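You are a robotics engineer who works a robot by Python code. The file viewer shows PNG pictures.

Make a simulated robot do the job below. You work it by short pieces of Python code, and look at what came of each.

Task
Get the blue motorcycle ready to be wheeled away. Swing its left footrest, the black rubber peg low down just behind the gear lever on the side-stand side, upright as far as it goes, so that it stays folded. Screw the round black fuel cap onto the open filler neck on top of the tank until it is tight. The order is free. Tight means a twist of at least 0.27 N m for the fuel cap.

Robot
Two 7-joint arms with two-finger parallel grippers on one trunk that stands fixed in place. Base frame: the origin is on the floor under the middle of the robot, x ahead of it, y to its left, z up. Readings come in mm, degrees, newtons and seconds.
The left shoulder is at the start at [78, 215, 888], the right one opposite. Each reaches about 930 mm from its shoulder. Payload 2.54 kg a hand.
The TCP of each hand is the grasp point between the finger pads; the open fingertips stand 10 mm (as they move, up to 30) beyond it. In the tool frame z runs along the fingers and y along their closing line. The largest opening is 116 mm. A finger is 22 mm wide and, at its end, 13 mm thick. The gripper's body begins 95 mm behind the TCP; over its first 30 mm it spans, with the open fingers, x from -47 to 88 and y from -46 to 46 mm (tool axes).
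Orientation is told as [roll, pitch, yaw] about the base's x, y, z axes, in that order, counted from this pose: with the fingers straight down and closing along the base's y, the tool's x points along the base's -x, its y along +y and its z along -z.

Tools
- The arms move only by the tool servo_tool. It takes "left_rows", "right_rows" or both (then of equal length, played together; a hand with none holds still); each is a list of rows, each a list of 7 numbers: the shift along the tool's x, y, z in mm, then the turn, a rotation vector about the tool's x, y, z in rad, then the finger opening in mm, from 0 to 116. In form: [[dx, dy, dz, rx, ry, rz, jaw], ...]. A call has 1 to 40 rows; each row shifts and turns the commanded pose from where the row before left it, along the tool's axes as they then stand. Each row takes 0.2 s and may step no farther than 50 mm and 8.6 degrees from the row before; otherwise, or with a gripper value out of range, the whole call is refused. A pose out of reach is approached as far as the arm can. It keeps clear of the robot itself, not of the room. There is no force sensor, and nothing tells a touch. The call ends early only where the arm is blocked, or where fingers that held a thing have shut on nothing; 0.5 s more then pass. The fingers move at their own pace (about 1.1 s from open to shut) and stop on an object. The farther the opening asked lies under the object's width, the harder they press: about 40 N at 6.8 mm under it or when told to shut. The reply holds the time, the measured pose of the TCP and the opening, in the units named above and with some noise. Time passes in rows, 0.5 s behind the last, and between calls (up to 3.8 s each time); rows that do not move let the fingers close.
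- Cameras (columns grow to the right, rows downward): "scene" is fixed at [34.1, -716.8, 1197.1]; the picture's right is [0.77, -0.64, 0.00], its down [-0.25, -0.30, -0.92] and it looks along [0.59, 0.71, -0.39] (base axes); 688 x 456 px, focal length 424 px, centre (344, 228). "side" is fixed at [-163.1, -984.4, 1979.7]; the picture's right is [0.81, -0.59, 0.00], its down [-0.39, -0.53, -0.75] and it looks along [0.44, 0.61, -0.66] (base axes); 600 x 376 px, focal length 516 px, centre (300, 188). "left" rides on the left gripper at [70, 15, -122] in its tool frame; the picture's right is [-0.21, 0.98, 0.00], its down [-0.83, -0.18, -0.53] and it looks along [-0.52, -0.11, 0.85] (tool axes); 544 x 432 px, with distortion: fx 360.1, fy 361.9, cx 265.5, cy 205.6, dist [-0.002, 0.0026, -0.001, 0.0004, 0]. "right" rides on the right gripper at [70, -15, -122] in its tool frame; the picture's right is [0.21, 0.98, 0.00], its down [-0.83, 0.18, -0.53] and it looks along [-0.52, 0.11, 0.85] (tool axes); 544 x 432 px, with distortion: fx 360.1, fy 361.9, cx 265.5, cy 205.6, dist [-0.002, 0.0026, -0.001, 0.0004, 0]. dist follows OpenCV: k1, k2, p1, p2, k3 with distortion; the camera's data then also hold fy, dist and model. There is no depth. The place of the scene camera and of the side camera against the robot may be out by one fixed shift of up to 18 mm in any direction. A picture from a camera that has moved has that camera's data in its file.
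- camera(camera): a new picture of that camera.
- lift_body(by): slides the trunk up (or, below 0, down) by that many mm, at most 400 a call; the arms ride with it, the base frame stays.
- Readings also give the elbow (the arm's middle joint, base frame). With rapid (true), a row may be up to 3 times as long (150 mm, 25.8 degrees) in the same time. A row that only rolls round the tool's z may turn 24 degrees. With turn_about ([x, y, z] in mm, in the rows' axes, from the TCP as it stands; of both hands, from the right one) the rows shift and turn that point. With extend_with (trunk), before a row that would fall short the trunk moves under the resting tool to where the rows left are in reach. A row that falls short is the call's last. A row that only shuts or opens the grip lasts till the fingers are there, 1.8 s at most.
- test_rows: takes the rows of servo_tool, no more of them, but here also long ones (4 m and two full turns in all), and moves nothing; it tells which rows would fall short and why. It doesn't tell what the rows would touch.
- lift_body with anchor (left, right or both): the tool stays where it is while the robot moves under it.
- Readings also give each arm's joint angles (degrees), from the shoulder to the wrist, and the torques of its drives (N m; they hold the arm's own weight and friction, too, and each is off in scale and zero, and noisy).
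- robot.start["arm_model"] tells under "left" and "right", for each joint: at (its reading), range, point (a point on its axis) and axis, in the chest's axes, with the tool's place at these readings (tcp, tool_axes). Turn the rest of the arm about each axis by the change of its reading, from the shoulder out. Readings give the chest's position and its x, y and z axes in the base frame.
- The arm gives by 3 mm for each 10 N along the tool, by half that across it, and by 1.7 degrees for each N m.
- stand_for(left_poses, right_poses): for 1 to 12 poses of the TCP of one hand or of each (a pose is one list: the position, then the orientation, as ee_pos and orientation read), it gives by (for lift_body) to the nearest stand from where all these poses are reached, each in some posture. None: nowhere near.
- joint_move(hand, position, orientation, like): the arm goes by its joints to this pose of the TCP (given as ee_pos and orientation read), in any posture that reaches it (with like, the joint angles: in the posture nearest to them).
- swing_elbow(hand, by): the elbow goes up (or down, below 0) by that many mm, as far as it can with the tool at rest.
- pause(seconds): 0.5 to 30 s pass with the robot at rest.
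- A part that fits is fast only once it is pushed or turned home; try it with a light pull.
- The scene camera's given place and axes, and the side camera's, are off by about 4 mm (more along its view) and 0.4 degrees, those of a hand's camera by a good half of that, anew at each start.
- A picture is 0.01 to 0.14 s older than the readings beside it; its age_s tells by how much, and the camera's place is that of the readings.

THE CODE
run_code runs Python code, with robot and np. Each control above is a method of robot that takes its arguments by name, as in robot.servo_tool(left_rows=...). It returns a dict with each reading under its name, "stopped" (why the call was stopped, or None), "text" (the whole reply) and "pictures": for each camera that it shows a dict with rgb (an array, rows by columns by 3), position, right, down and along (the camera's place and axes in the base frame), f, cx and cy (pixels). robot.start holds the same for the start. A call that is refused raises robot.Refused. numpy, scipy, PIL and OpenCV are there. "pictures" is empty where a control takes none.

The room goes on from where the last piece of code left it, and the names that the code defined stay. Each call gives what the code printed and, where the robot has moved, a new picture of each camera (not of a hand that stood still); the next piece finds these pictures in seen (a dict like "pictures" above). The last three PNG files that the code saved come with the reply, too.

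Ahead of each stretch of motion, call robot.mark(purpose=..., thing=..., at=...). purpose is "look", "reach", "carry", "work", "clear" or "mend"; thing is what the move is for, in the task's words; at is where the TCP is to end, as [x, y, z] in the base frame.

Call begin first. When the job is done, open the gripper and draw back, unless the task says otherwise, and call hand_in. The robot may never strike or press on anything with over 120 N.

Request:
begin()

```text
The code runs in /workdir/runs/start0.
t: 0.0
left_ee_pos: [322.0, 87.1, 1123.0]
left_orientation: [0.0, -0.1, 0.0]
left_finger_gap: 115.8
left_joint angles: [163.5, 25.8, -106.3, 82.8, -25.6, 115.2, -117.4]
left_joint torques: [8.15, -0.28, 2.96, -4.87, -0.03, 0.03, -0.11]
left_elbow: [175.5, 353.2, 1198.0]
right_ee_pos: [356.6, -197.1, 1102.2]
right_orientation: [0.0, 0.0, 0.0]
right_finger_gap: 115.8
right_joint angles: [-7.8, 145.7, 53.2, 86.7, -29.1, 114.4, -136.4]
right_joint torques: [7.16, 3.69, 4.3, -5.88, 0.04, -0.03, -0.06]
right_elbow: [129.4, -399.5, 1180.1]
trunk travel left (down, up): [-124.0, 165.0]
chest position: [48.5, -0.2, 887.8]
chest axes: [[1.0, 0.0002, 0.0], [-0.0002, 1.0, 0.0], [0.0, 0.0, 1.0]]
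at 0 s; pictures: scene, right, left, side
```

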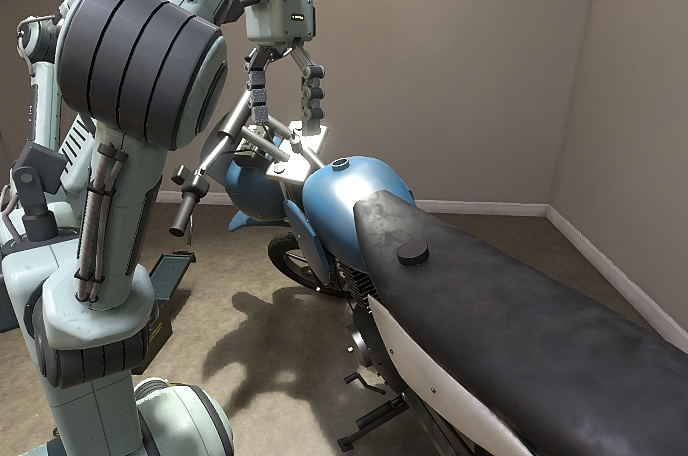

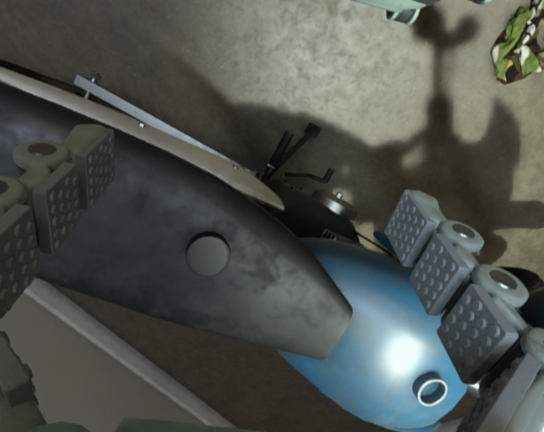

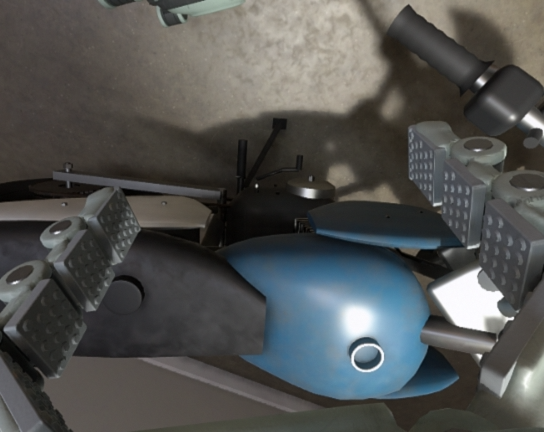

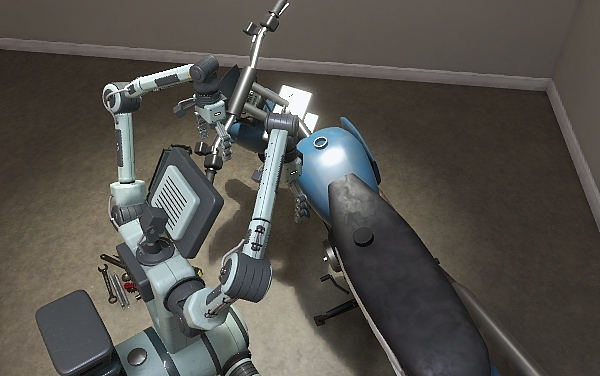

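```python
import cv2, json
from PIL import Image
S=robot.start
print(S.keys())
P=S['pictures']
for k,v in P.items():
    print(k,{a:(b if a!='rgb' else b.shape) for a,b in v.items()})
print(S['arm_model'])
def crop(p,x0,y0,x1,y1,s,name,gamma=1.0):
    im=p['rgb'][y0:y1,x0:x1].astype(np.float32)/255
    im=(im**gamma*255).astype(np.uint8)
    im=cv2.resize(im,None,fx=s,fy=s,interpolation=cv2.INTER_CUBIC)
    Image.fromarray(im).save(name)
crop(P['scene'],310,330,450,456,7,'a.png',0.6)
crop(P['left'],200,100,340,230,7,'b.png',0.6)
crop(P['right'],230,100,370,230,7,'c.png',0.6)
```

```text
dict_keys(['stopped', 'text', 't', 'left_ee_pos', 'left_orientation', 'left_finger_gap', 'left_joint angles', 'left_joint torques', 'left_elbow', 'right_ee_pos', 'right_orientation', 'right_finger_gap', 'right_joint angles', 'right_joint torques', 'right_elbow', 'trunk travel left (down, up)', 'chest position', 'chest axes', 'pictures', 'arm_model'])
scene {'position': array([  34.1, -716.8, 1197.1]), 'right': array([ 0.7695, -0.6387,  0.    ]), 'down': array([-0.2479, -0.2986, -0.9216]), 'along': array([ 0.5886,  0.7092, -0.3881]), 'f': 423.9, 'cx': 344.0, 'cy': 228.0, 'age_s': 0.096, 'rgb': (456, 688, 3)}
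right {'position': array([ 284.9, -212.9, 1223.4]), 'right': array([-2.141e-01,  9.769e-01,  9.000e-04]), 'down': array([0.8268, 0.1807, 0.5326]), 'along': array([ 0.5202,  0.1148, -0.8464]), 'f': 360.1, 'cx': 265.5, 'cy': 205.6, 'fy': 361.9, 'dist': array([-0.002 ,  0.0026, -0.001 ,  0.0004,  0.    ]), 'model': 'radial', 'age_s': 0.046, 'rgb': (432, 544, 3)}
left {'position': array([ 253.5,  102.9, 1243.2]), 'right': array([2.134e-01, 9.769e-01, 7.000e-04]), 'down': array([ 0.8258, -0.1807,  0.5342]), 'along': array([ 0.522 , -0.1135, -0.8454]), 'f': 360.1, 'cx': 265.5, 'cy': 205.6, 'fy': 361.9, 'dist': array([-0.002 ,  0.0026, -0.001 ,  0.0004,  0.    ]), 'model': 'radial', 'age_s': 0.024, 'rgb': (432, 544, 3)}
side {'position': array([-163.1, -984.4, 1979.7]), 'right': array([ 0.8103, -0.586 ,  0.    ]), 'down': array([-0.3867, -0.5348, -0.7513]), 'along': array([ 0.4403,  0.6088, -0.6599]), 'f': 516.5, 'cx': 300.0, 'cy': 188.0, 'age_s': 0.108, 'rgb': (376, 600, 3)}
{'left': {'at': [163.45, 25.75, -106.29, 82.84, -25.61, 115.16, -117.42], 'range': [[-66.0, 170.0], [-23.0, 147.0], [-147.0, 147.0], [2.0, 144.0], [-164.0, 164.0], [-115.0, 115.0], [-172.0, 172.0]], 'point': [[30.0, 150.6, 0.0], [30.0, 215.0, 0.0], [56.9, 260.6, 90.7], [127.6, 349.8, 308.6], [177.0, 273.1, 371.1], [273.4, 87.3, 469.4], [273.4, 87.4, 414.4]], 'axis': [[0.0, -1.0, 0.0], [-0.9586, 0.0, 0.2848], [-0.2566, -0.4345, -0.8634], [0.8853, 0.2527, -0.3903], [-0.4167, 0.8036, -0.425], [0.8875, 0.4608, 0.0011], [-0.0009, -0.0007, 1.0]], 'slides': [False, False, False, False, False, False, False], 'tcp': [273.6, 87.5, 234.4], 'tool_axes': [[-1.0, -0.0004, -0.0009], [-0.0004, 1.0, 0.0007], [0.0009, 0.0007, -1.0]]}, 'right': {'at': [-7.81, 145.7, 53.2, 86.68, -29.12, 114.35, -136.45], 'range': [[-66.0, 170.0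], [-23.0, 147.0], [-147.0, 147.0], [2.0, 144.0], [-164.0, 164.0], [-115.0, 115.0], [-172.0, 172.0]], 'point': [[30.0, -150.6, 0.0], [30.0, -215.0, 0.0], [41.8, -274.2, 85.9], [82.4, -399.0, 293.8], [155.7, -342.7, 354.6], [308.3, -197.6, 449.9], [308.3, -197.6, 394.9]], 'axis': [[0.0, -1.0, 0.0], [-0.9907, 0.0, 0.1358], [0.1122, -0.5635, 0.8184], [-0.7474, 0.4949, 0.4432], [0.6602, 0.6277, 0.4124], [-0.689, 0.7247, -0.0001], [0.0001, 0.0, -1.0]], 'slides': [False, False, False, False, False, False, False], 'tcp': [308.4, -197.6, 214.9], 'tool_axes': [[-1.0, 0.0, -0.0001], [0.0, 1.0, 0.0], [0.0001, 0.0, -1.0]]}}
at 0 s; pictures: a.png, b.png, c.png
```

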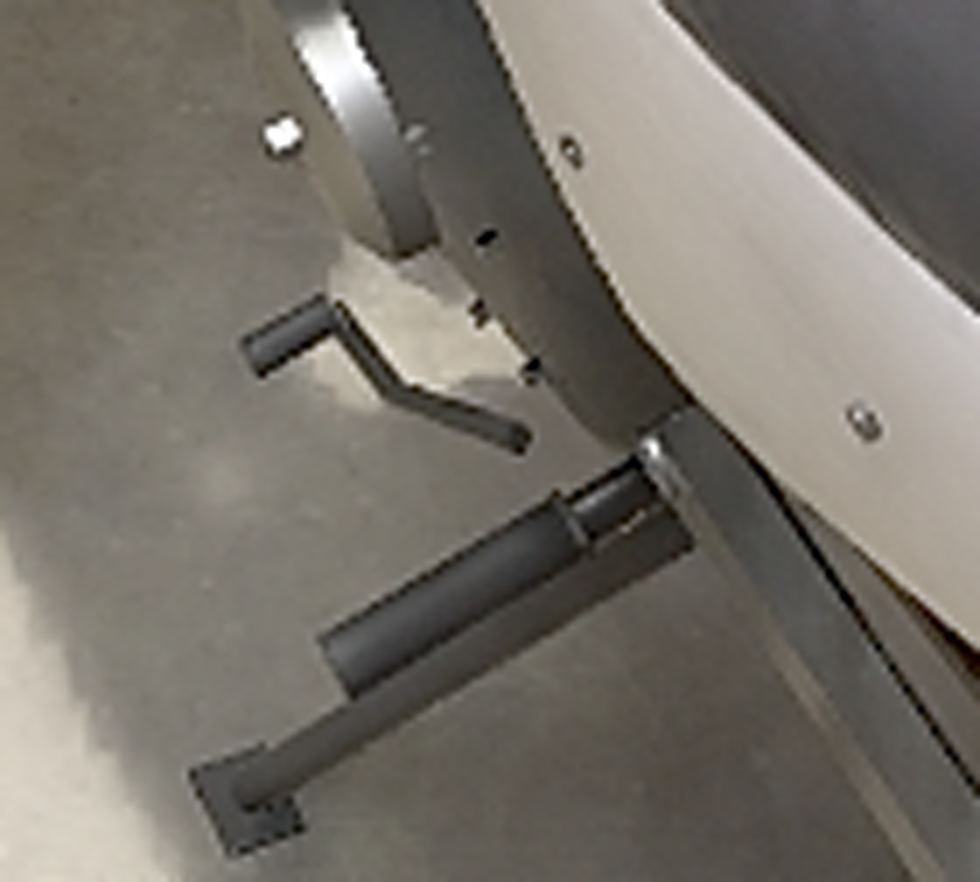

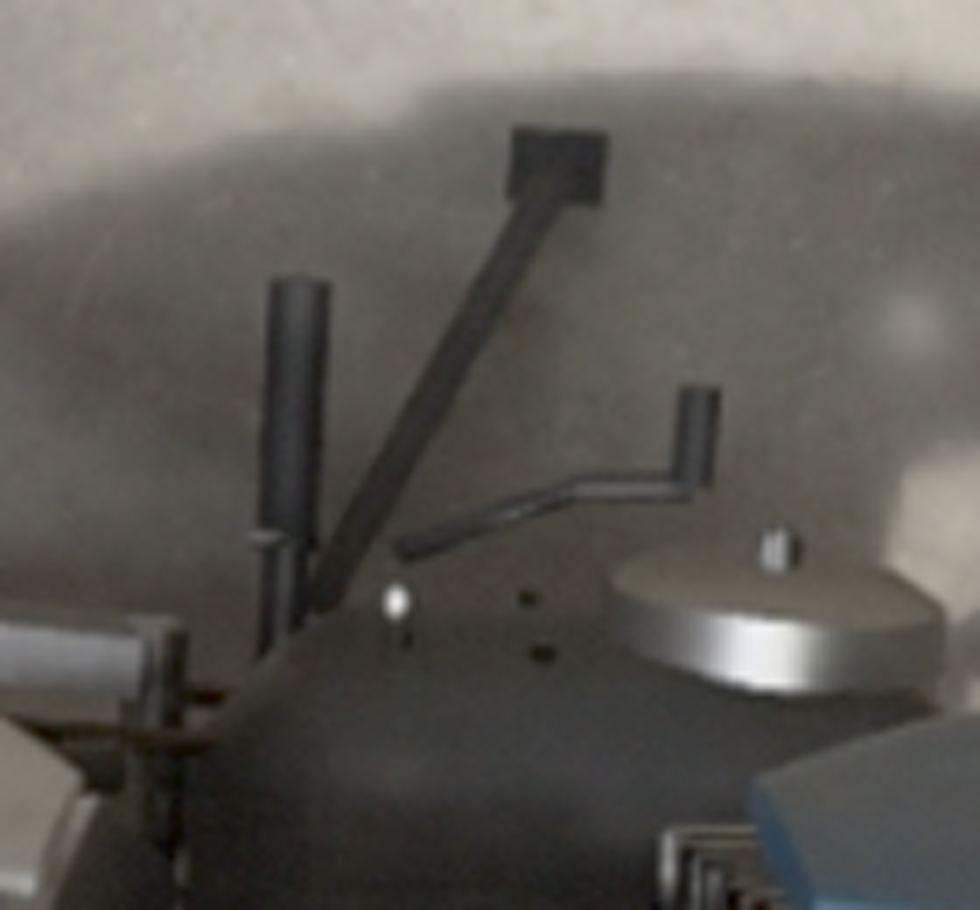

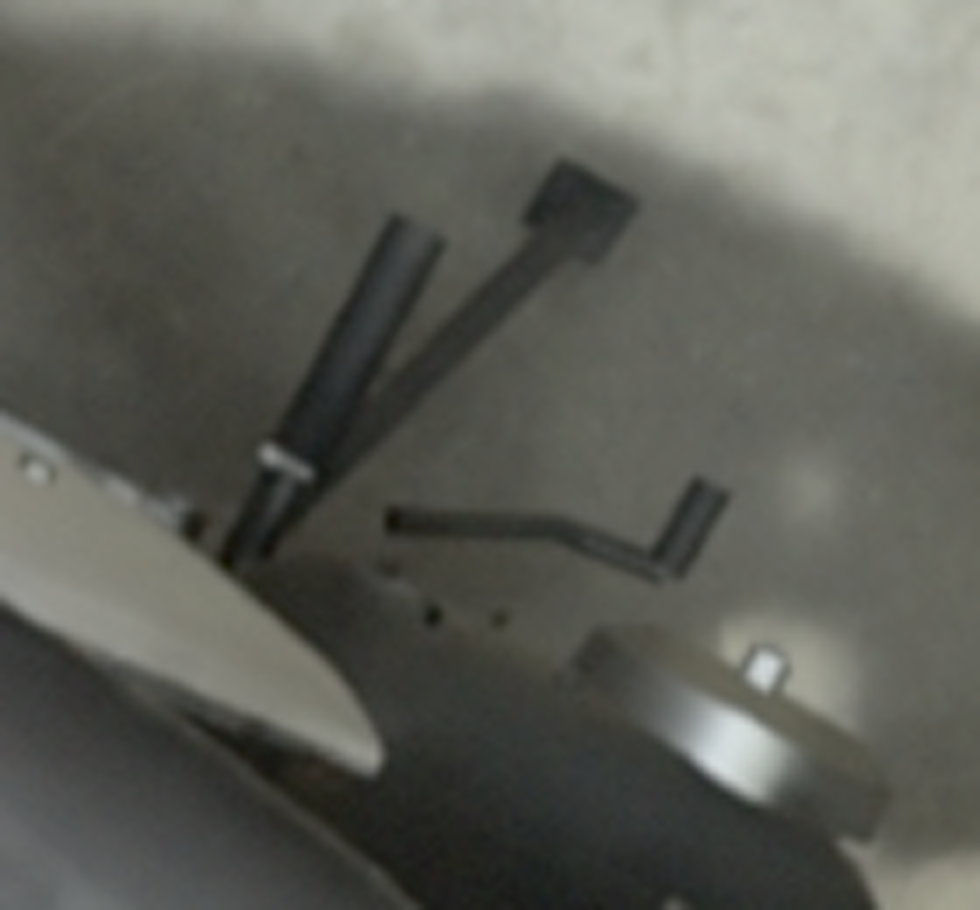

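```python
def tile(items,name,gamma=0.7):
    ims=[]
    for p,cx,cy,h,s in items:
        im=p['rgb'].astype(np.float32)/255
        im=(im**gamma*255).astype(np.uint8)
        im=cv2.copyMakeBorder(im,200,200,200,200,cv2.BORDER_CONSTANT)
        im=im[200+cy-h:200+cy+h,200+cx-h:200+cx+h]
        ims.append(cv2.resize(im,None,fx=s,fy=s,interpolation=cv2.INTER_CUBIC))
    if len(ims)==4: out=np.vstack([np.hstack(ims[:2]),np.hstack(ims[2:])])
    else: out=np.hstack(ims)
    Image.fromarray(out).save(name)
tile([(P['scene'],412,252,30,8),(P['side'],363,237,30,8),(P['left'],126,295,30,8),(P['right'],208,254,30,8)],'a.png')
tile([(P['scene'],340,163,30,8),(P['side'],320,143,30,8),(P['left'],367,355,30,8),(P['right'],431,390,30,8)],'b.png',1.0)
crop(P['side'],295,235,385,335,9,'c.png',0.6)
```

```text
at 0 s; pictures: a.png, b.png, c.png
```

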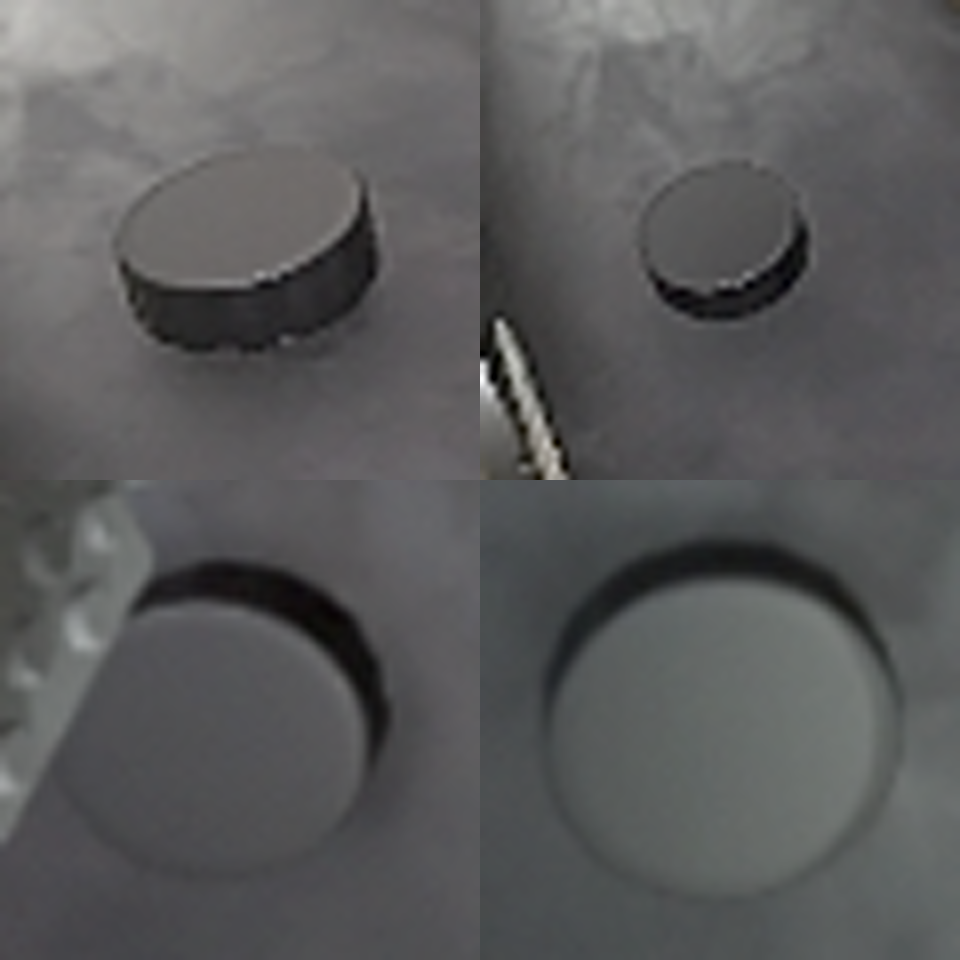

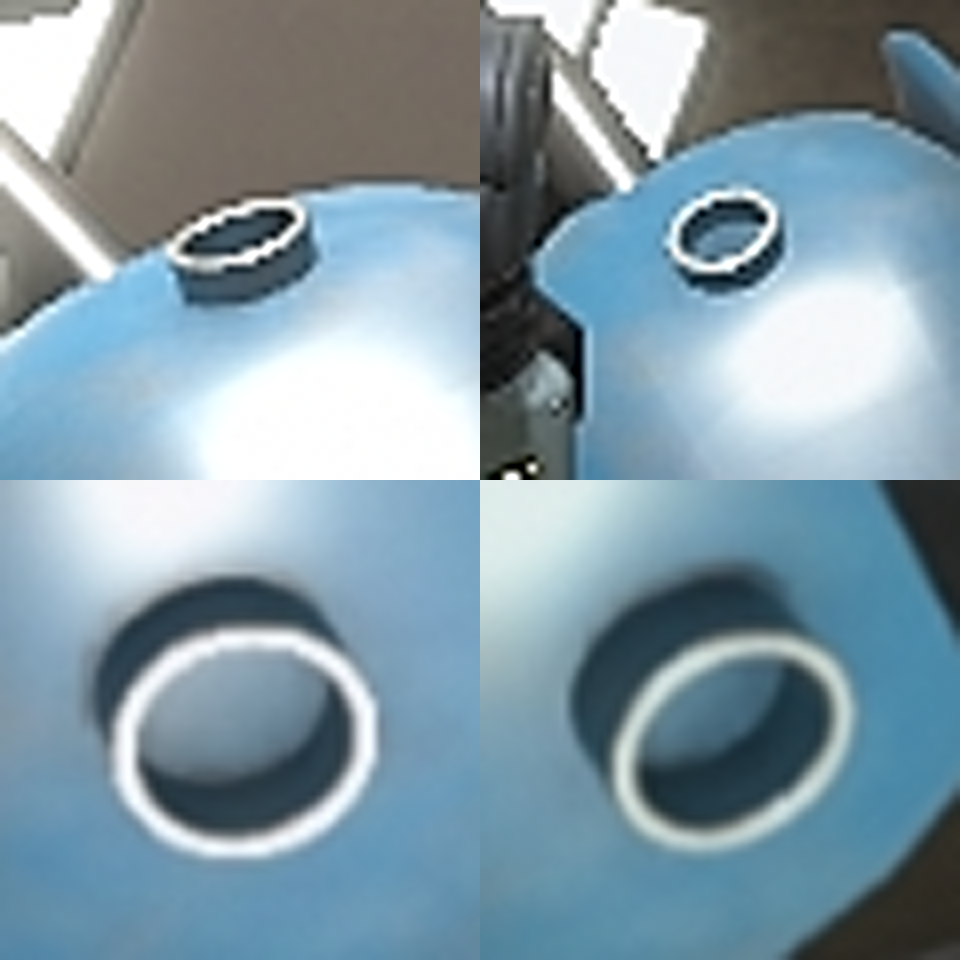

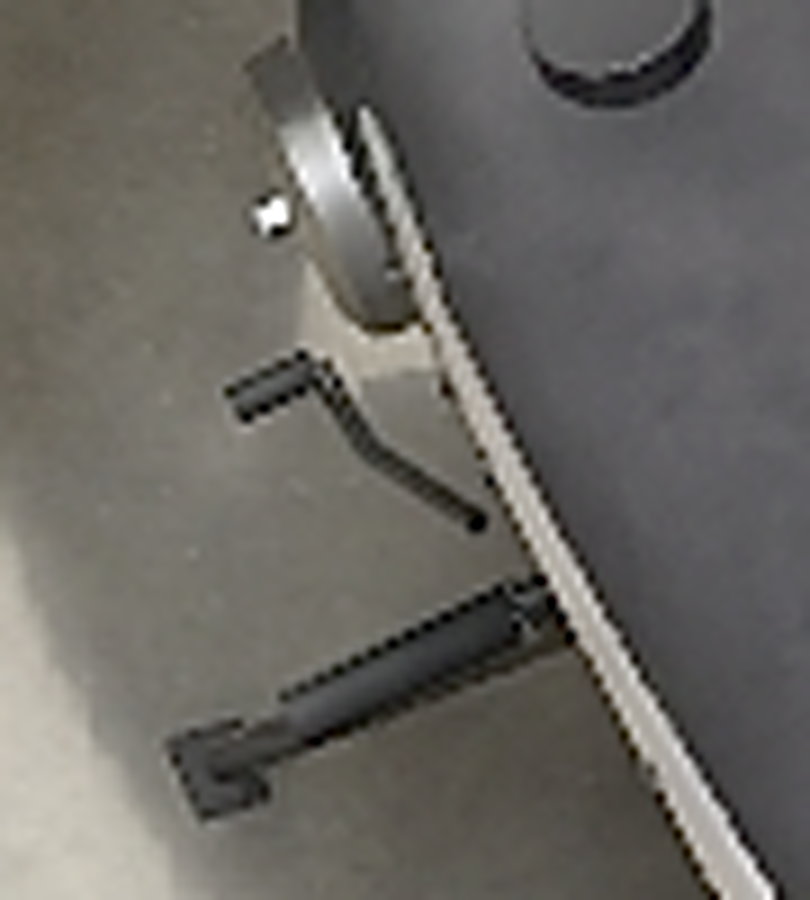

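```python
from scipy.spatial.transform import Rotation as Rot
from scipy.optimize import least_squares
np.set_printoptions(precision=2,suppress=True,linewidth=160)
def proj(p,X):
    X=np.atleast_2d(X)-p['position']
    x=X@p['right']/(X@p['along']); y=X@p['down']/(X@p['along'])
    if 'dist' in p:
        k1,k2,p1,p2,k3=p['dist']; r2=x*x+y*y; k=1+k1*r2+k2*r2*r2
        x,y=x*k+2*p1*x*y+p2*(r2+2*x*x), y*k+p1*(r2+2*y*y)+2*p2*x*y
    return np.stack([p['cx']+p['f']*x,p['cy']+p.get('fy',p['f'])*y],1)
def ray(p,u,v):
    x=(u-p['cx'])/p['f']; y=(v-p['cy'])/p.get('fy',p['f'])
    if 'dist' in p:
        x,y=cv2.undistortPoints(np.array([[[x,y]]],float),np.eye(3),np.array(p['dist'])).ravel()
    d=p['along']+x*p['right']+y*p['down']; return d/np.linalg.norm(d)
def tri(obs):
    A=np.zeros((3,3));b=np.zeros(3)
    for p,u,v in obs:
        d=ray(p,u,v);M=np.eye(3)-np.outer(d,d);A+=M;b+=M@p['position']
    X=np.linalg.solve(A,b)
    r=least_squares(lambda X:np.concatenate([proj(p,X)[0]-[u,v] for p,u,v in obs]),X)
    return r.x,r.fun
sc=lambda X,Y:(P['scene'],310+X/7,330+Y/7)
le=lambda X,Y:(P['left'],200+X/7,100+Y/7)
ri=lambda X,Y:(P['right'],230+X/7,100+Y/7)
si=lambda X,Y:(P['side'],295+X/9,235+Y/9)
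pts={
'pegtip':[sc(335,668),le(301,281),ri(418,228),si(288,718)],
'pin':[sc(572,518),le(285,540),ri(287,462),si(520,610)],
'geartip':[sc(252,359),le(700,386),ri(712,486),si(233,405)],
'gearroot':[sc(522,440),le(400,551),ri(393,519),si(478,521)],
'gearknee':[sc(397,392),le(578,489),ri(556,528),si(370,452)],
'bolt':[sc(282,135),le(778,550),ri(765,668),si(271,215)],
'foot':[sc(248,800),le(558,167),ri(581,211),si(218,770)],
'cap':[(P['scene'],382+241/8,222+217/8),(P['side'],333+(720-480)/8,207+226/8),(P['left'],96+212/8,265+(740-480)/8),(P['right'],178+(718-480)/8,224+(737-480)/8)],
'neck':[(P['scene'],310+238/8,133+234/8),(P['side'],290+(724-480)/8,113+231/8),(P['left'],337+244/8,325+(741-480)/8),(P['right'],401+(732-480)/8,360+(741-480)/8)],
}
for k,o in pts.items():
    X,r=tri(o); print(k,X,r)
    oo=[a for a in o if 'dist' in a[0]]
    X,r=tri(oo); print('    hands',X,r)
```

```text
pegtip [643.99 -53.95 209.53] [ 2.21 -1.27 -0.71 -1.1   2.05  0.01 -0.13  1.79]
    hands [654.97 -56.19 186.51] [-0.14 -0.5  -0.07  0.5 ]
pin [745.77 -86.76 247.6 ] [ 2.16 -0.66 -1.23 -0.97  2.4   0.76 -0.76  1.35]
    hands [763.29 -90.02 214.47] [-0.22 -0.84 -0.11  0.83]
geartip [735.73 107.3  201.41] [ 2.15 -0.86 -0.61 -0.43  2.06 -0.07 -0.41  1.55]
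    hands [749.22 109.06 175.51] [-0.03 -0.11 -0.02  0.12]
gearroot [764.81 -37.08 242.48] [ 1.78 -1.04 -0.68 -1.03  1.67  0.56 -0.44  1.65]
    hands [776.57 -38.64 222.07] [-0.19 -0.74 -0.1   0.74]
gearknee [769.34  43.97 207.29] [ 2.24 -0.88 -0.88 -0.96  2.24  0.28 -0.31  1.35]
    hands [786.01  44.36 177.74] [-0.14 -0.55 -0.07  0.56]
bolt [770.14 126.26 300.01] [ 2.29 -0.64 -0.83 -0.67  2.29  0.27 -0.33  1.35]
    hands [785.77 128.94 274.07] [-0.1  -0.39 -0.05  0.41]
foot [693.45  57.56  -4.33] [ 2.43 -1.08 -0.59 -1.08  1.84  0.01 -0.64  1.45]
    hands [706.32  57.7  -33.39] [-0.14 -0.47 -0.06  0.48]
cap [ 628.4  -218.11  829.58] [ 1.41  0.15  0.11  1.38 -1.56 -0.87  2.17  1.31]
    hands [ 635.1  -221.54  822.07] [-0.23 -1.14 -0.13  1.01]
neck [744.6  148.21 915.08] [ 2.11  0.92  0.2   0.9  -0.67 -0.22  1.84  0.47]
    hands [750.43 149.67 911.25] [-0.04 -0.26 -0.03  0.27]
at 0 s; pictures: none, as the robot has not moved
```

```python
def avgpic(cam,n=4,verbose=False):
    L=[robot.camera(camera=cam) for i in range(n)]
    ps=[l['pictures'][cam] for l in L]
    if verbose:
        print(L[0]['text'])
        for p in ps: print(p['position'],p['along']*100,p['right']*100)
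    o=dict(ps[0]); o['rgb']=np.mean([p['rgb'] for p in ps],0)
    for k in ['position','right','down','along']: o[k]=np.mean([p[k] for p in ps],0)
    return o
A={c:avgpic(c,4,c in('left','right')) for c in ['left','right','scene','side']}
crop(A['scene'],0,0,688,456,2,'a.png',0.7)
crop(A['side'],0,0,600,376,2.3,'b.png',0.7)
crop(A['left'],0,0,544,432,2.3,'c.png',0.7)
```

```text
taken
[ 253.5  102.9 1243.2] [ 52.2  -11.35 -84.54] [21.34 97.69  0.07]
[ 253.5  102.9 1243.2] [ 52.2  -11.35 -84.54] [21.34 97.69  0.07]
[ 253.5  102.9 1243.2] [ 52.2  -11.35 -84.54] [21.34 97.69  0.07]
[ 253.5  102.9 1243.2] [ 52.2  -11.35 -84.54] [21.34 97.69  0.07]
taken
[ 284.9 -212.9 1223.4] [ 52.02  11.48 -84.64] [-21.41  97.69   0.09]
[ 284.9 -212.9 1223.4] [ 52.02  11.48 -84.64] [-21.41  97.69   0.09]
[ 284.9 -212.9 1223.4] [ 52.02  11.48 -84.64] [-21.41  97.69   0.09]
[ 284.9 -212.9 1223.4] [ 52.02  11.48 -84.64] [-21.41  97.69   0.09]
at 0 s; pictures: a.png, b.png, c.png
```

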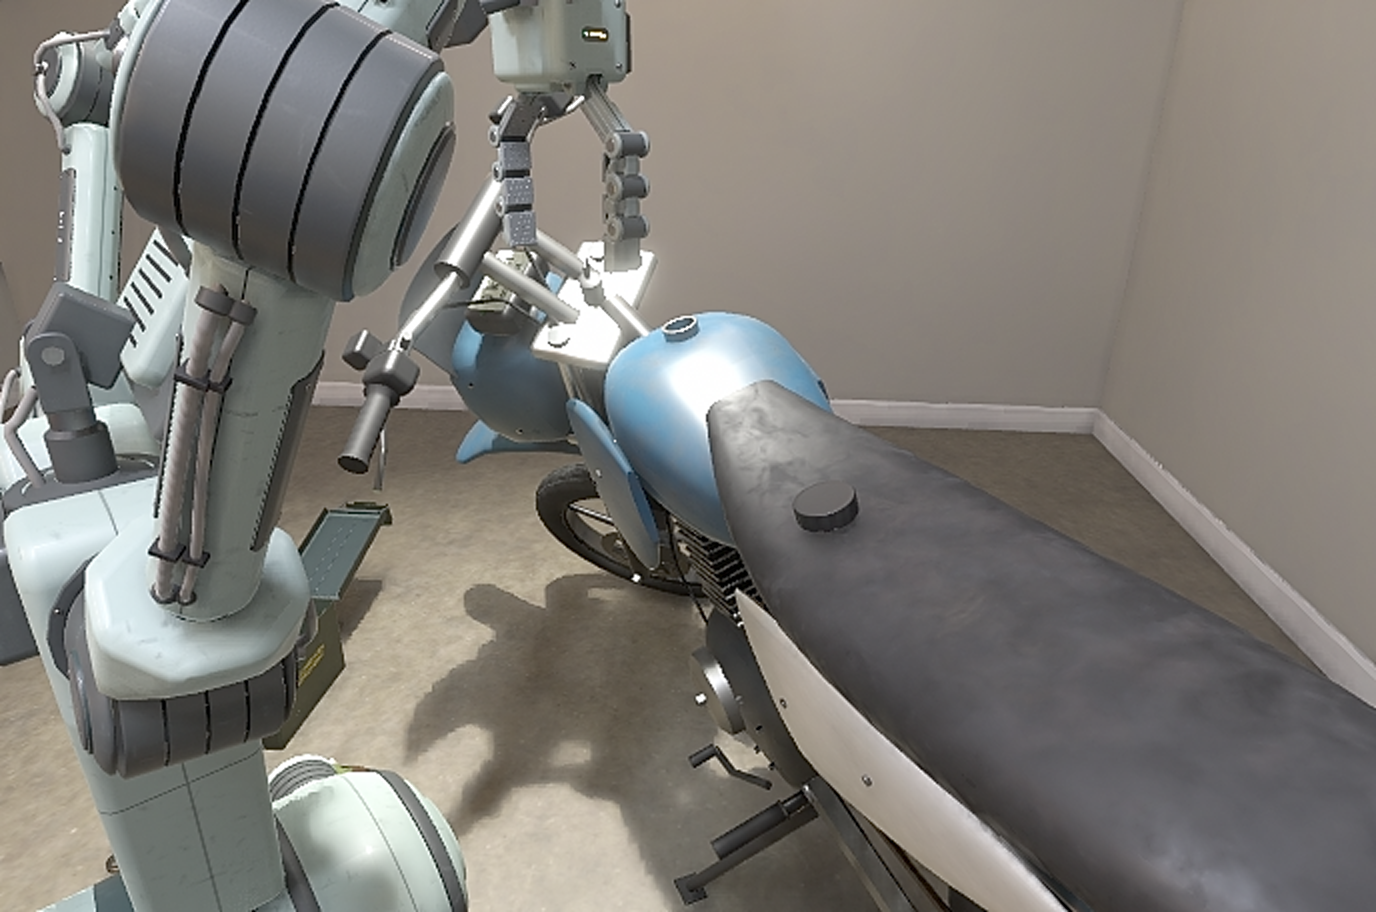

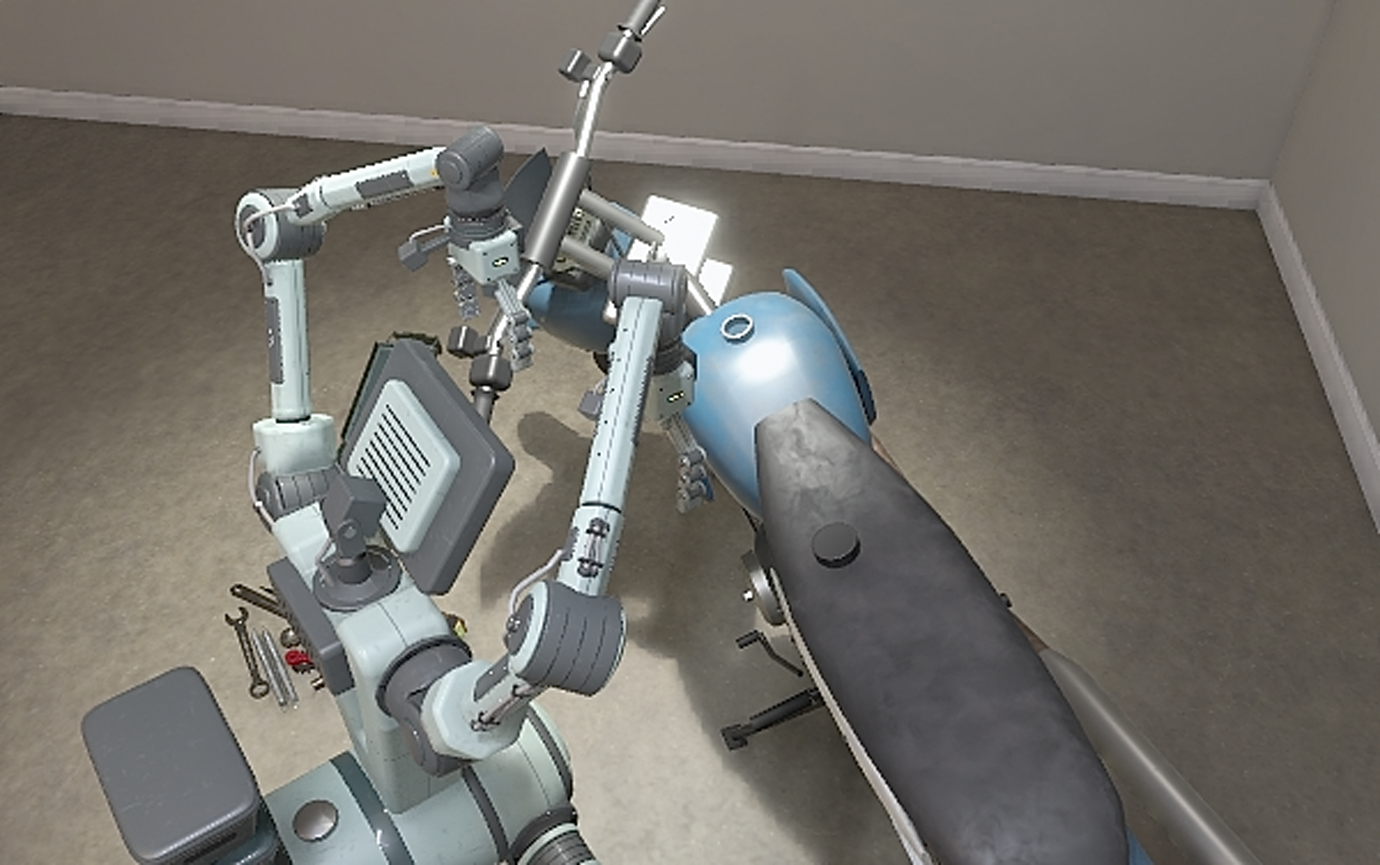

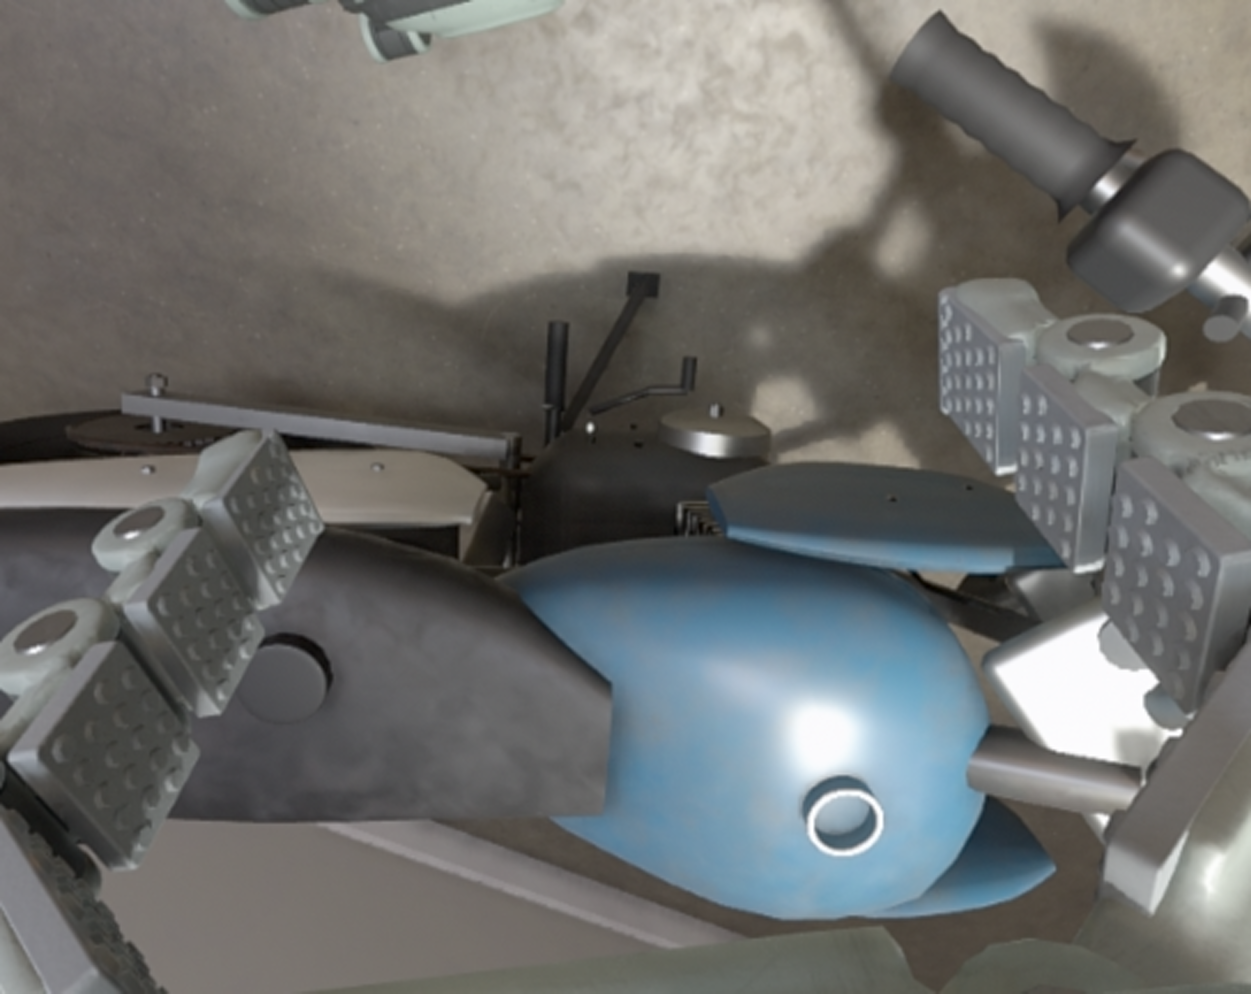

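```python
from scipy.ndimage import map_coordinates, gaussian_filter
def samp(im,uv): return map_coordinates(im,[uv[...,1]-0.5,uv[...,0]-0.5],order=3,mode='nearest')
def basis(n):
    n=n/np.linalg.norm(n); a=np.cross([0,1,0],n); a/=np.linalg.norm(a); return a,np.cross(n,a),n
def circ(c,n,r,th):
    a,b,n=basis(np.array(n,float)); return np.array(c)+r*(np.outer(np.cos(th),a)+np.outer(np.sin(th),b))
def ridge(p,c2,rmin,rmax,n=48,ch=0):
    im=p['rgb'][...,ch].astype(float); out=[]
    for t in np.linspace(0,2*np.pi,n,endpoint=False):
        rs=np.arange(rmin,rmax,0.05); uv=np.array(c2)+np.outer(rs,[np.cos(t),np.sin(t)])
        v=samp(im,uv); i=v.argmax(); thr=v[i]-0.25*(v[i]-v.min())
        a=i;b=i
        while a>0 and v[a]>thr:a-=1
        while b<len(v)-1 and v[b]>thr:b+=1
        out.append(uv[(a+b)//2])
    return np.array(out)
def cdist(p,c,n,r,uv):
    th=np.linspace(0,2*np.pi,721); q=proj(p,circ(c,n,r,th))
    d=np.linalg.norm(uv[:,None]-q[None,:-1],axis=2); i=d.argmin(1)
    t=q[i+1]-q[(i-1)%720]; t/=np.linalg.norm(t,axis=1)[:,None]; e=uv-q[i]
    return e[:,0]*t[:,1]-e[:,1]*t[:,0]
NE={'left':ridge(A['left'],(367.5,357.6),9,19),'right':ridge(A['right'],(432.5,392.6),8,18),'side':ridge(A['side'],(320.5,141.9),2,7.5,24)}
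for k in NE:
    f=lambda x:cdist(A[k],x[:3],[x[3],x[4],1],22,NE[k])
    r=least_squares(f,[745,148,915,-0.17,0.05],loss='soft_l1',f_scale=0.3); print(k,r.x,np.std(r.fun))
f=lambda x:np.concatenate([cdist(A[k],x[:3],[x[3],x[4],1],x[5],NE[k]) for k in ['left','right']])
r=least_squares(f,[745,148,915,-0.17,0.05,22]); print(r.x[:3],r.x[3:5]*57.3,r.x[5],np.std(r.fun))
def overlay(p,curves,cx,cy,h,s,gamma=0.7):
    im=(p['rgb'].astype(np.float32)/255)**gamma*255; im=im.astype(np.uint8)
    im=cv2.copyMakeBorder(im,400,400,400,400,cv2.BORDER_CONSTANT)[400+cy-h:400+cy+h,400+cx-h:400+cx+h]
    im=np.ascontiguousarray(cv2.resize(im,None,fx=s,fy=s,interpolation=cv2.INTER_CUBIC))
    cols=[(255,0,0),(0,255,0),(255,255,0),(0,255,255),(255,0,255)]
    for j,q in enumerate(curves):
        for u,v in q: cv2.circle(im,(int((u-cx+h)*s),int((v-cy+h)*s)),1,cols[j%5],-1)
    return im
tile([(A['scene'],412,252,30,8),(A['side'],363,237,30,8),(A['left'],126,295,30,8),(A['right'],208,254,30,8)],'a.png')
crop(A['right'],0,0,544,432,2.3,'c.png',0.7)
Image.fromarray(np.hstack([overlay(A['left'],[NE['left']],367,355,30,8),overlay(A['right'],[NE['right']],431,390,30,8)])).save('b.png')
```

```text
left [735.85 148.37 922.12  -0.3    0.09] 0.08620884663395074
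right [736.42 139.12 920.58  -0.31   0.1 ] 0.12070175093806969
side [740.35 145.39 923.23  -0.34   0.09] 0.09509181687833777
[751.04 149.91 911.47] [-17.7   5.7] 22.65093160472744 0.29319300458295233
at 0 s; pictures: a.png, c.png, b.png
```

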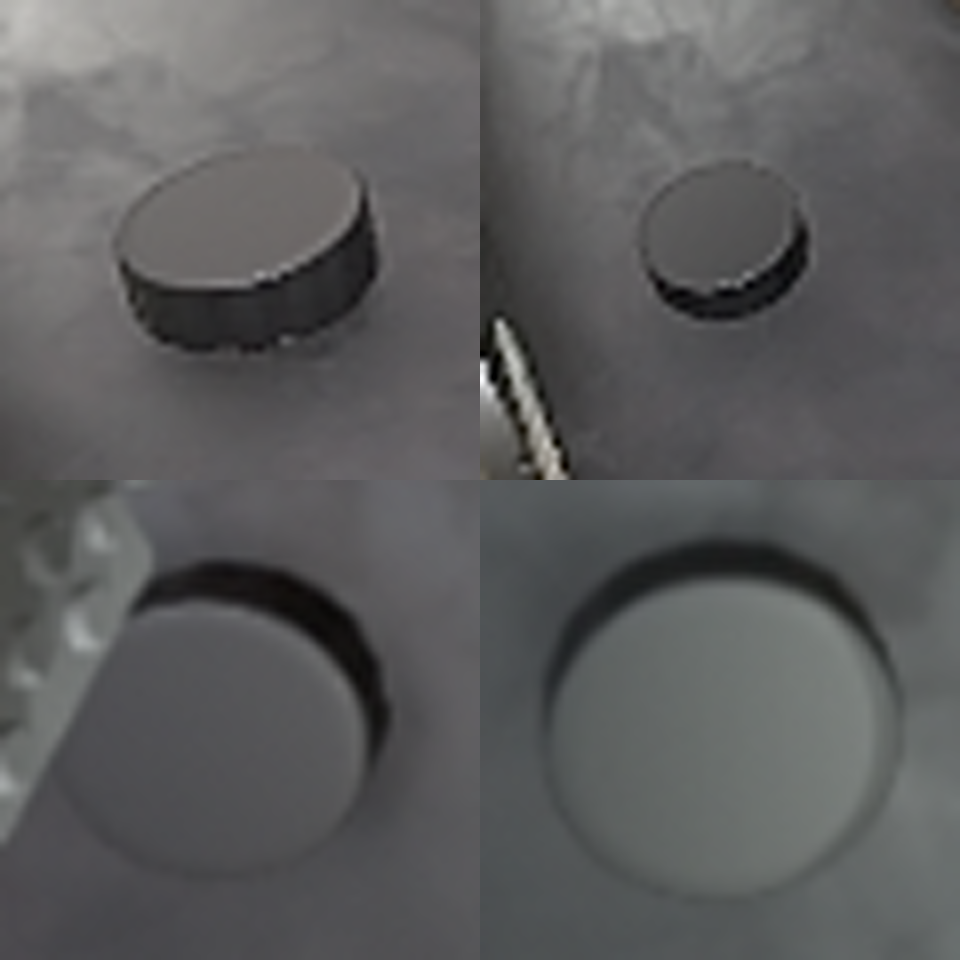

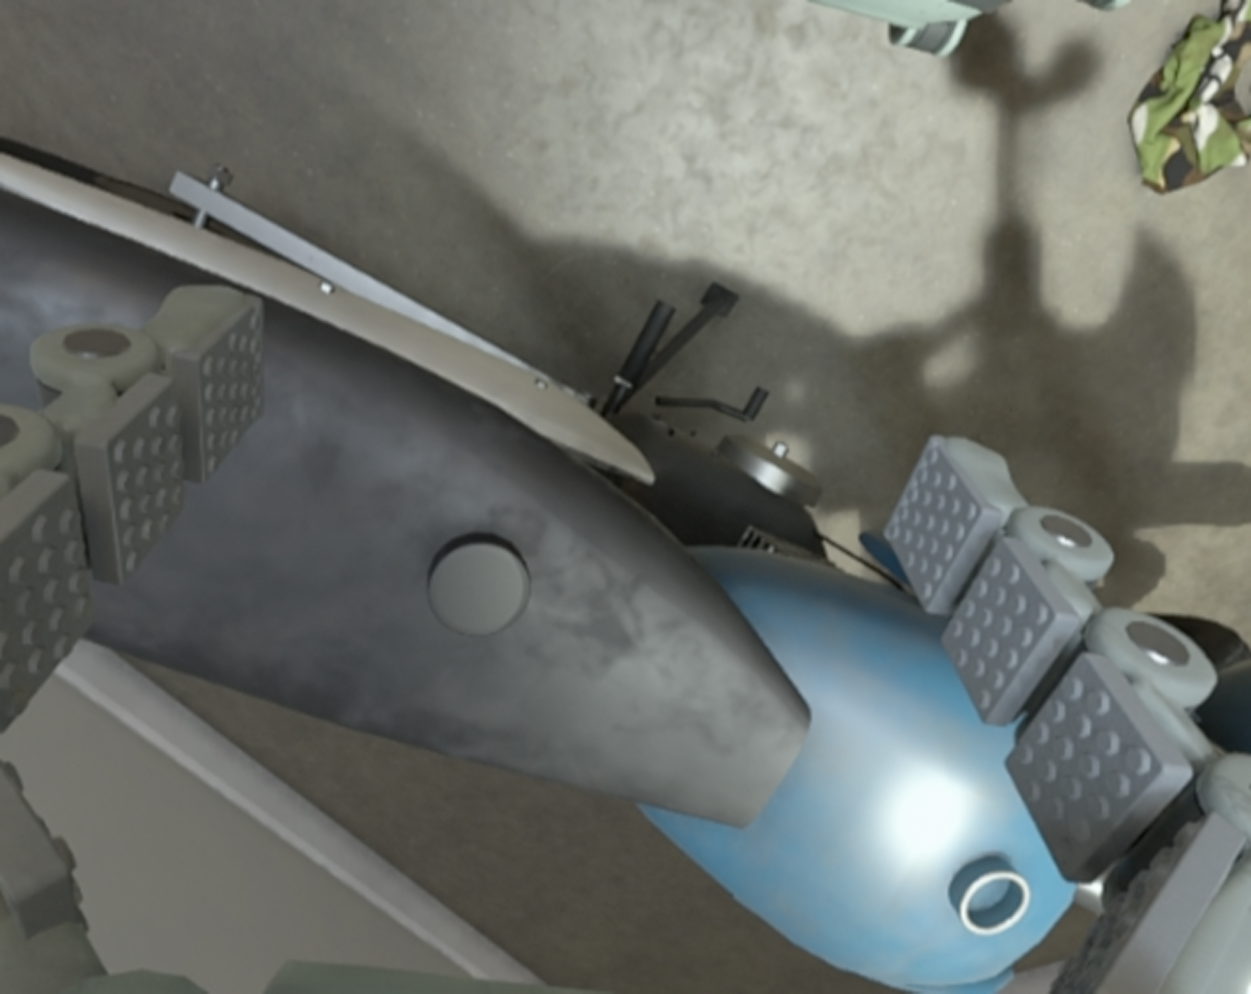

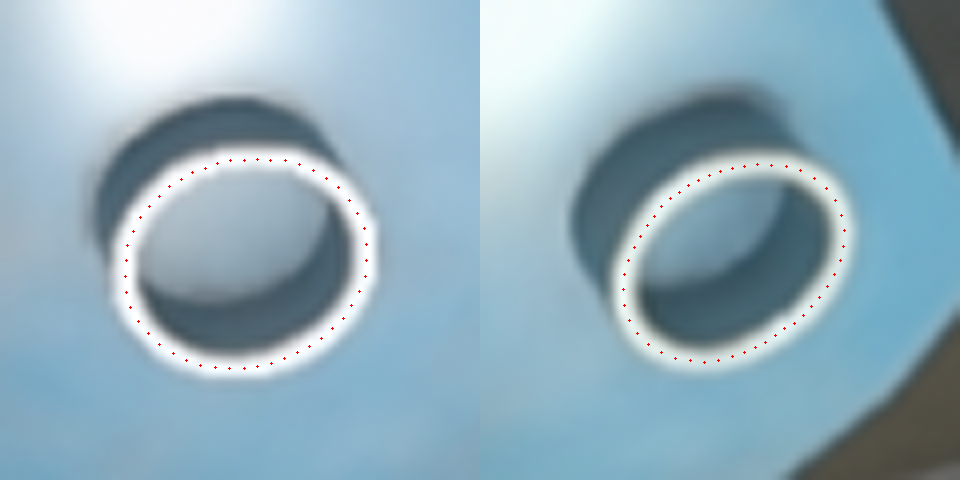

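```python
def adj(p,d):
    q=dict(p); R=Rot.from_rotvec(np.radians(d[3:6])).as_matrix()
    M=np.stack([p['right'],p['down'],p['along']],1); M2=M@R
    q['position']=p['position']+M@d[:3]; q['right'],q['down'],q['along']=M2.T
    return q
nm={id(P[k]):k for k in P}
OB={k:[(nm[id(p)],u,v) for p,u,v in o] for k,o in pts.items()}
OB['scr1']=[('scene',310+570/7,330+151/7),('left',377/2.3,467.5/2.3),('right',541/2.3,384/2.3)]
OB['scr2']=[('scene',310+864/7,330+421/7),('left',148/2.3,470/2.3),('right',326/2.3,288/2.3)]
OB['seatL']=[('scene',709/2,406/2),('left',612/2.3,684/2.3),('right',811/2.3,717/2.3),('side',757/2.3,423/2.3)]
OB['seatR']=[('scene',771/2,379/2),('left',604/2.3,812/2.3),('right',748/2.3,827/2.3),('side',809/2.3,398/2.3)]
W={k:0.4 for k in OB}; W['seatL']=W['seatR']=1.2; W['pegtip']=0.7
keys=list(OB); cams=['scene','side','left','right']
def camsof(x):
    C={c:adj(P[c],x[3+6*i:9+6*i]) for i,c in enumerate(cams)}
    for c in ['scene','side']: C[c]['position']=C[c]['position']+x[:3]
    return C
def res(x):
    C=camsof(x); X=x[27:].reshape(-1,3); r=[x[:3]/8]
    for i in range(4): r+= [x[3+6*i:6+6*i]/(3 if i<2 else 1.5), x[6+6*i:9+6*i]/(0.3 if i<2 else 0.2)]
    for k,Xk in zip(keys,X):
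        for c,u,v in OB[k]: r.append((proj(C[c],Xk)[0]-[u,v])/W[k])
    r.append([(X[keys.index('foot')][2]-5)/3])
    return np.concatenate(r)
x0=np.concatenate([np.zeros(27)]+[tri([(P[c],u,v) for c,u,v in OB[k]])[0] for k in keys])
r=least_squares(res,x0); print(r.cost,r.x[:3]); print(r.x[3:27].reshape(4,6))
cov=np.linalg.inv(r.jac.T@r.jac); sd=np.sqrt(np.diag(cov))[27:].reshape(-1,3)
X3=dict(zip(keys,r.x[27:].reshape(-1,3)))
for k,s in zip(keys,sd): print(k,X3[k],s)
C0=camsof(r.x)
for c in cams: C0[c]['rgb']=A[c]['rgb']
capE={'scene':np.array([(115,245),(128,272),(160,286),(200,290),(250,282),(300,263),(340,234),(362,198),(357,172),(330,153),(280,145),(230,152),(180,172),(138,203)])/8+[382,222],
'side':(np.array([(641,240),(652,270),(680,287),(720,290),(760,275),(790,243),(798,212),(785,180),(750,162),(710,163),(670,184),(648,212)])-[480,0])/8+[333,207],
'left':(np.array([(140,614),(200,599),(260,609),(320,646),(358,700),(368,750),(352,812),(300,862),(230,880),(160,868),(100,832)])-[0,480])/8+[96,265],
'right':(np.array([(575,660),(620,610),(680,582),(730,577),(790,589),(850,630),(895,720),(880,800),(830,865),(760,896),(700,897),(620,870),(565,810),(548,740)])-[480,480])/8+[178,224]}
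f=lambda x:np.concatenate([cdist(C0[k],x[:3],[x[3],x[4],1],x[5],capE[k]) for k in capE])
r=least_squares(f,[630,-218,828,-0.2,0.05,30]); print('cap',r.x[:3],r.x[3:5]*100,r.x[5],np.std(r.fun)); capfit=r.x
f=lambda x:np.concatenate([cdist(C0[k],x[:3],[x[3],x[4],1],x[5],NE[k]) for k in NE])
r=least_squares(f,[745,148,915,-0.17,0.05,22]); print('neck',r.x[:3],r.x[3:5]*100,r.x[5],np.std(r.fun)); neckfit=r.x
unit=lambda v:np.array(v,float)/np.linalg.norm(v)
nc=unit([*capfit[3:5],1]); th=np.linspace(0,6.283,70)
ims=[overlay(C0[c],[proj(C0[c],circ(capfit[:3]-nc*h,nc,capfit[5],th)) for h in (0,18)],cx,cy,30,8) for c,cx,cy in [('scene',412,252),('side',363,237),('left',126,295),('right',208,254)]]
Image.fromarray(np.vstack([np.hstack(ims[:2]),np.hstack(ims[2:])])).save('a.png')
nn=unit([*neckfit[3:5],1])
ims=[overlay(C0[c],[proj(C0[c],circ(neckfit[:3]-nn*h,nn,neckfit[5]+2,th)) for h in (0,16)],cx,cy,30,8,1) for c,cx,cy in [('scene',340,163),('side',320,143),('left',367,355),('right',431,390)]]
Image.fromarray(np.vstack([np.hstack(ims[:2]),np.hstack(ims[2:])])).save('b.png')
print('grip end',tri([(C0['scene'],353/2,464/2),(C0['left'],915/2.3,45/2.3)]))
print('switch',tri([(C0['scene'],390/2,372/2),(C0['left'],1160/2.3,230/2.3),(C0['side'],490/2.3,372/2.3)]))
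print('pad L',tri([(C0['scene'],454/2,272/2),(C0['side'],538/2.3,262/2.3)]))
print('pad R',tri([(C0['scene'],510/2,180/2),(C0['side'],574/2.3,157/2.3)]))
```

```text
28.204694812627025 [ 4.12  6.28 -3.59]
[[ 0.02 -0.38  2.33  0.03  0.19 -0.34]
 [-0.22  0.78 -0.96 -0.2  -0.05 -0.02]
 [-0.59  0.14 -0.37  0.12 -0.27  0.24]
 [ 0.31  0.05  0.16 -0.04  0.28 -0.21]]
pegtip [641.68 -55.77 216.4 ] [3.34 2.85 4.46]
pin [742.33 -88.45 254.68] [3.16 2.6  3.39]
geartip [732.41 104.3  208.13] [3.35 2.86 3.77]
gearroot [761.15 -39.15 249.49] [3.25 2.65 3.47]
gearknee [765.67  41.29 214.33] [3.38 2.8  3.7 ]
bolt [766.13 123.13 306.32] [3.31 2.73 3.49]
foot [690.88  54.52   4.38] [3.33 3.03 2.86]
cap [ 624.85 -217.87  832.32] [2.05 1.75 1.84]
neck [737.31 144.63 918.98] [2.95 1.85 2.02]
scr1 [ 602.95 -200.51  585.12] [2.27 1.98 2.4 ]
scr2 [ 533.   -367.64  641.61] [2.08 2.06 2.38]
seatL [667.57  10.06 848.91] [3.27 2.14 2.87]
seatR [748.67 -13.65 879.72] [3.68 2.18 2.76]
cap [ 624.82 -217.03  832.85] [-33.25  14.89] 30.412817879307834 0.21471121484386213
neck [737.35 144.7  919.65] [-30.91   9.4 ] 22.038936237591553 0.17855116690085812
grip end (array([322.74, 235.46, 799.32]), array([ 0.72, -0.18,  0.01, -0.33]))
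switch (array([409.15, 316.91, 874.48]), array([ 0.56, -0.09, -0.05, -0.35,  0.2 , -0.56]))
pad L (array([542.67, 393.58, 973.12]), array([ 0.5 , -0.1 , -0.64,  0.14]))
pad R (array([ 668.23,  461.83, 1081.85]), array([-1.67,  0.22,  2.04, -0.29]))
at 0 s; pictures: a.png, b.png
```

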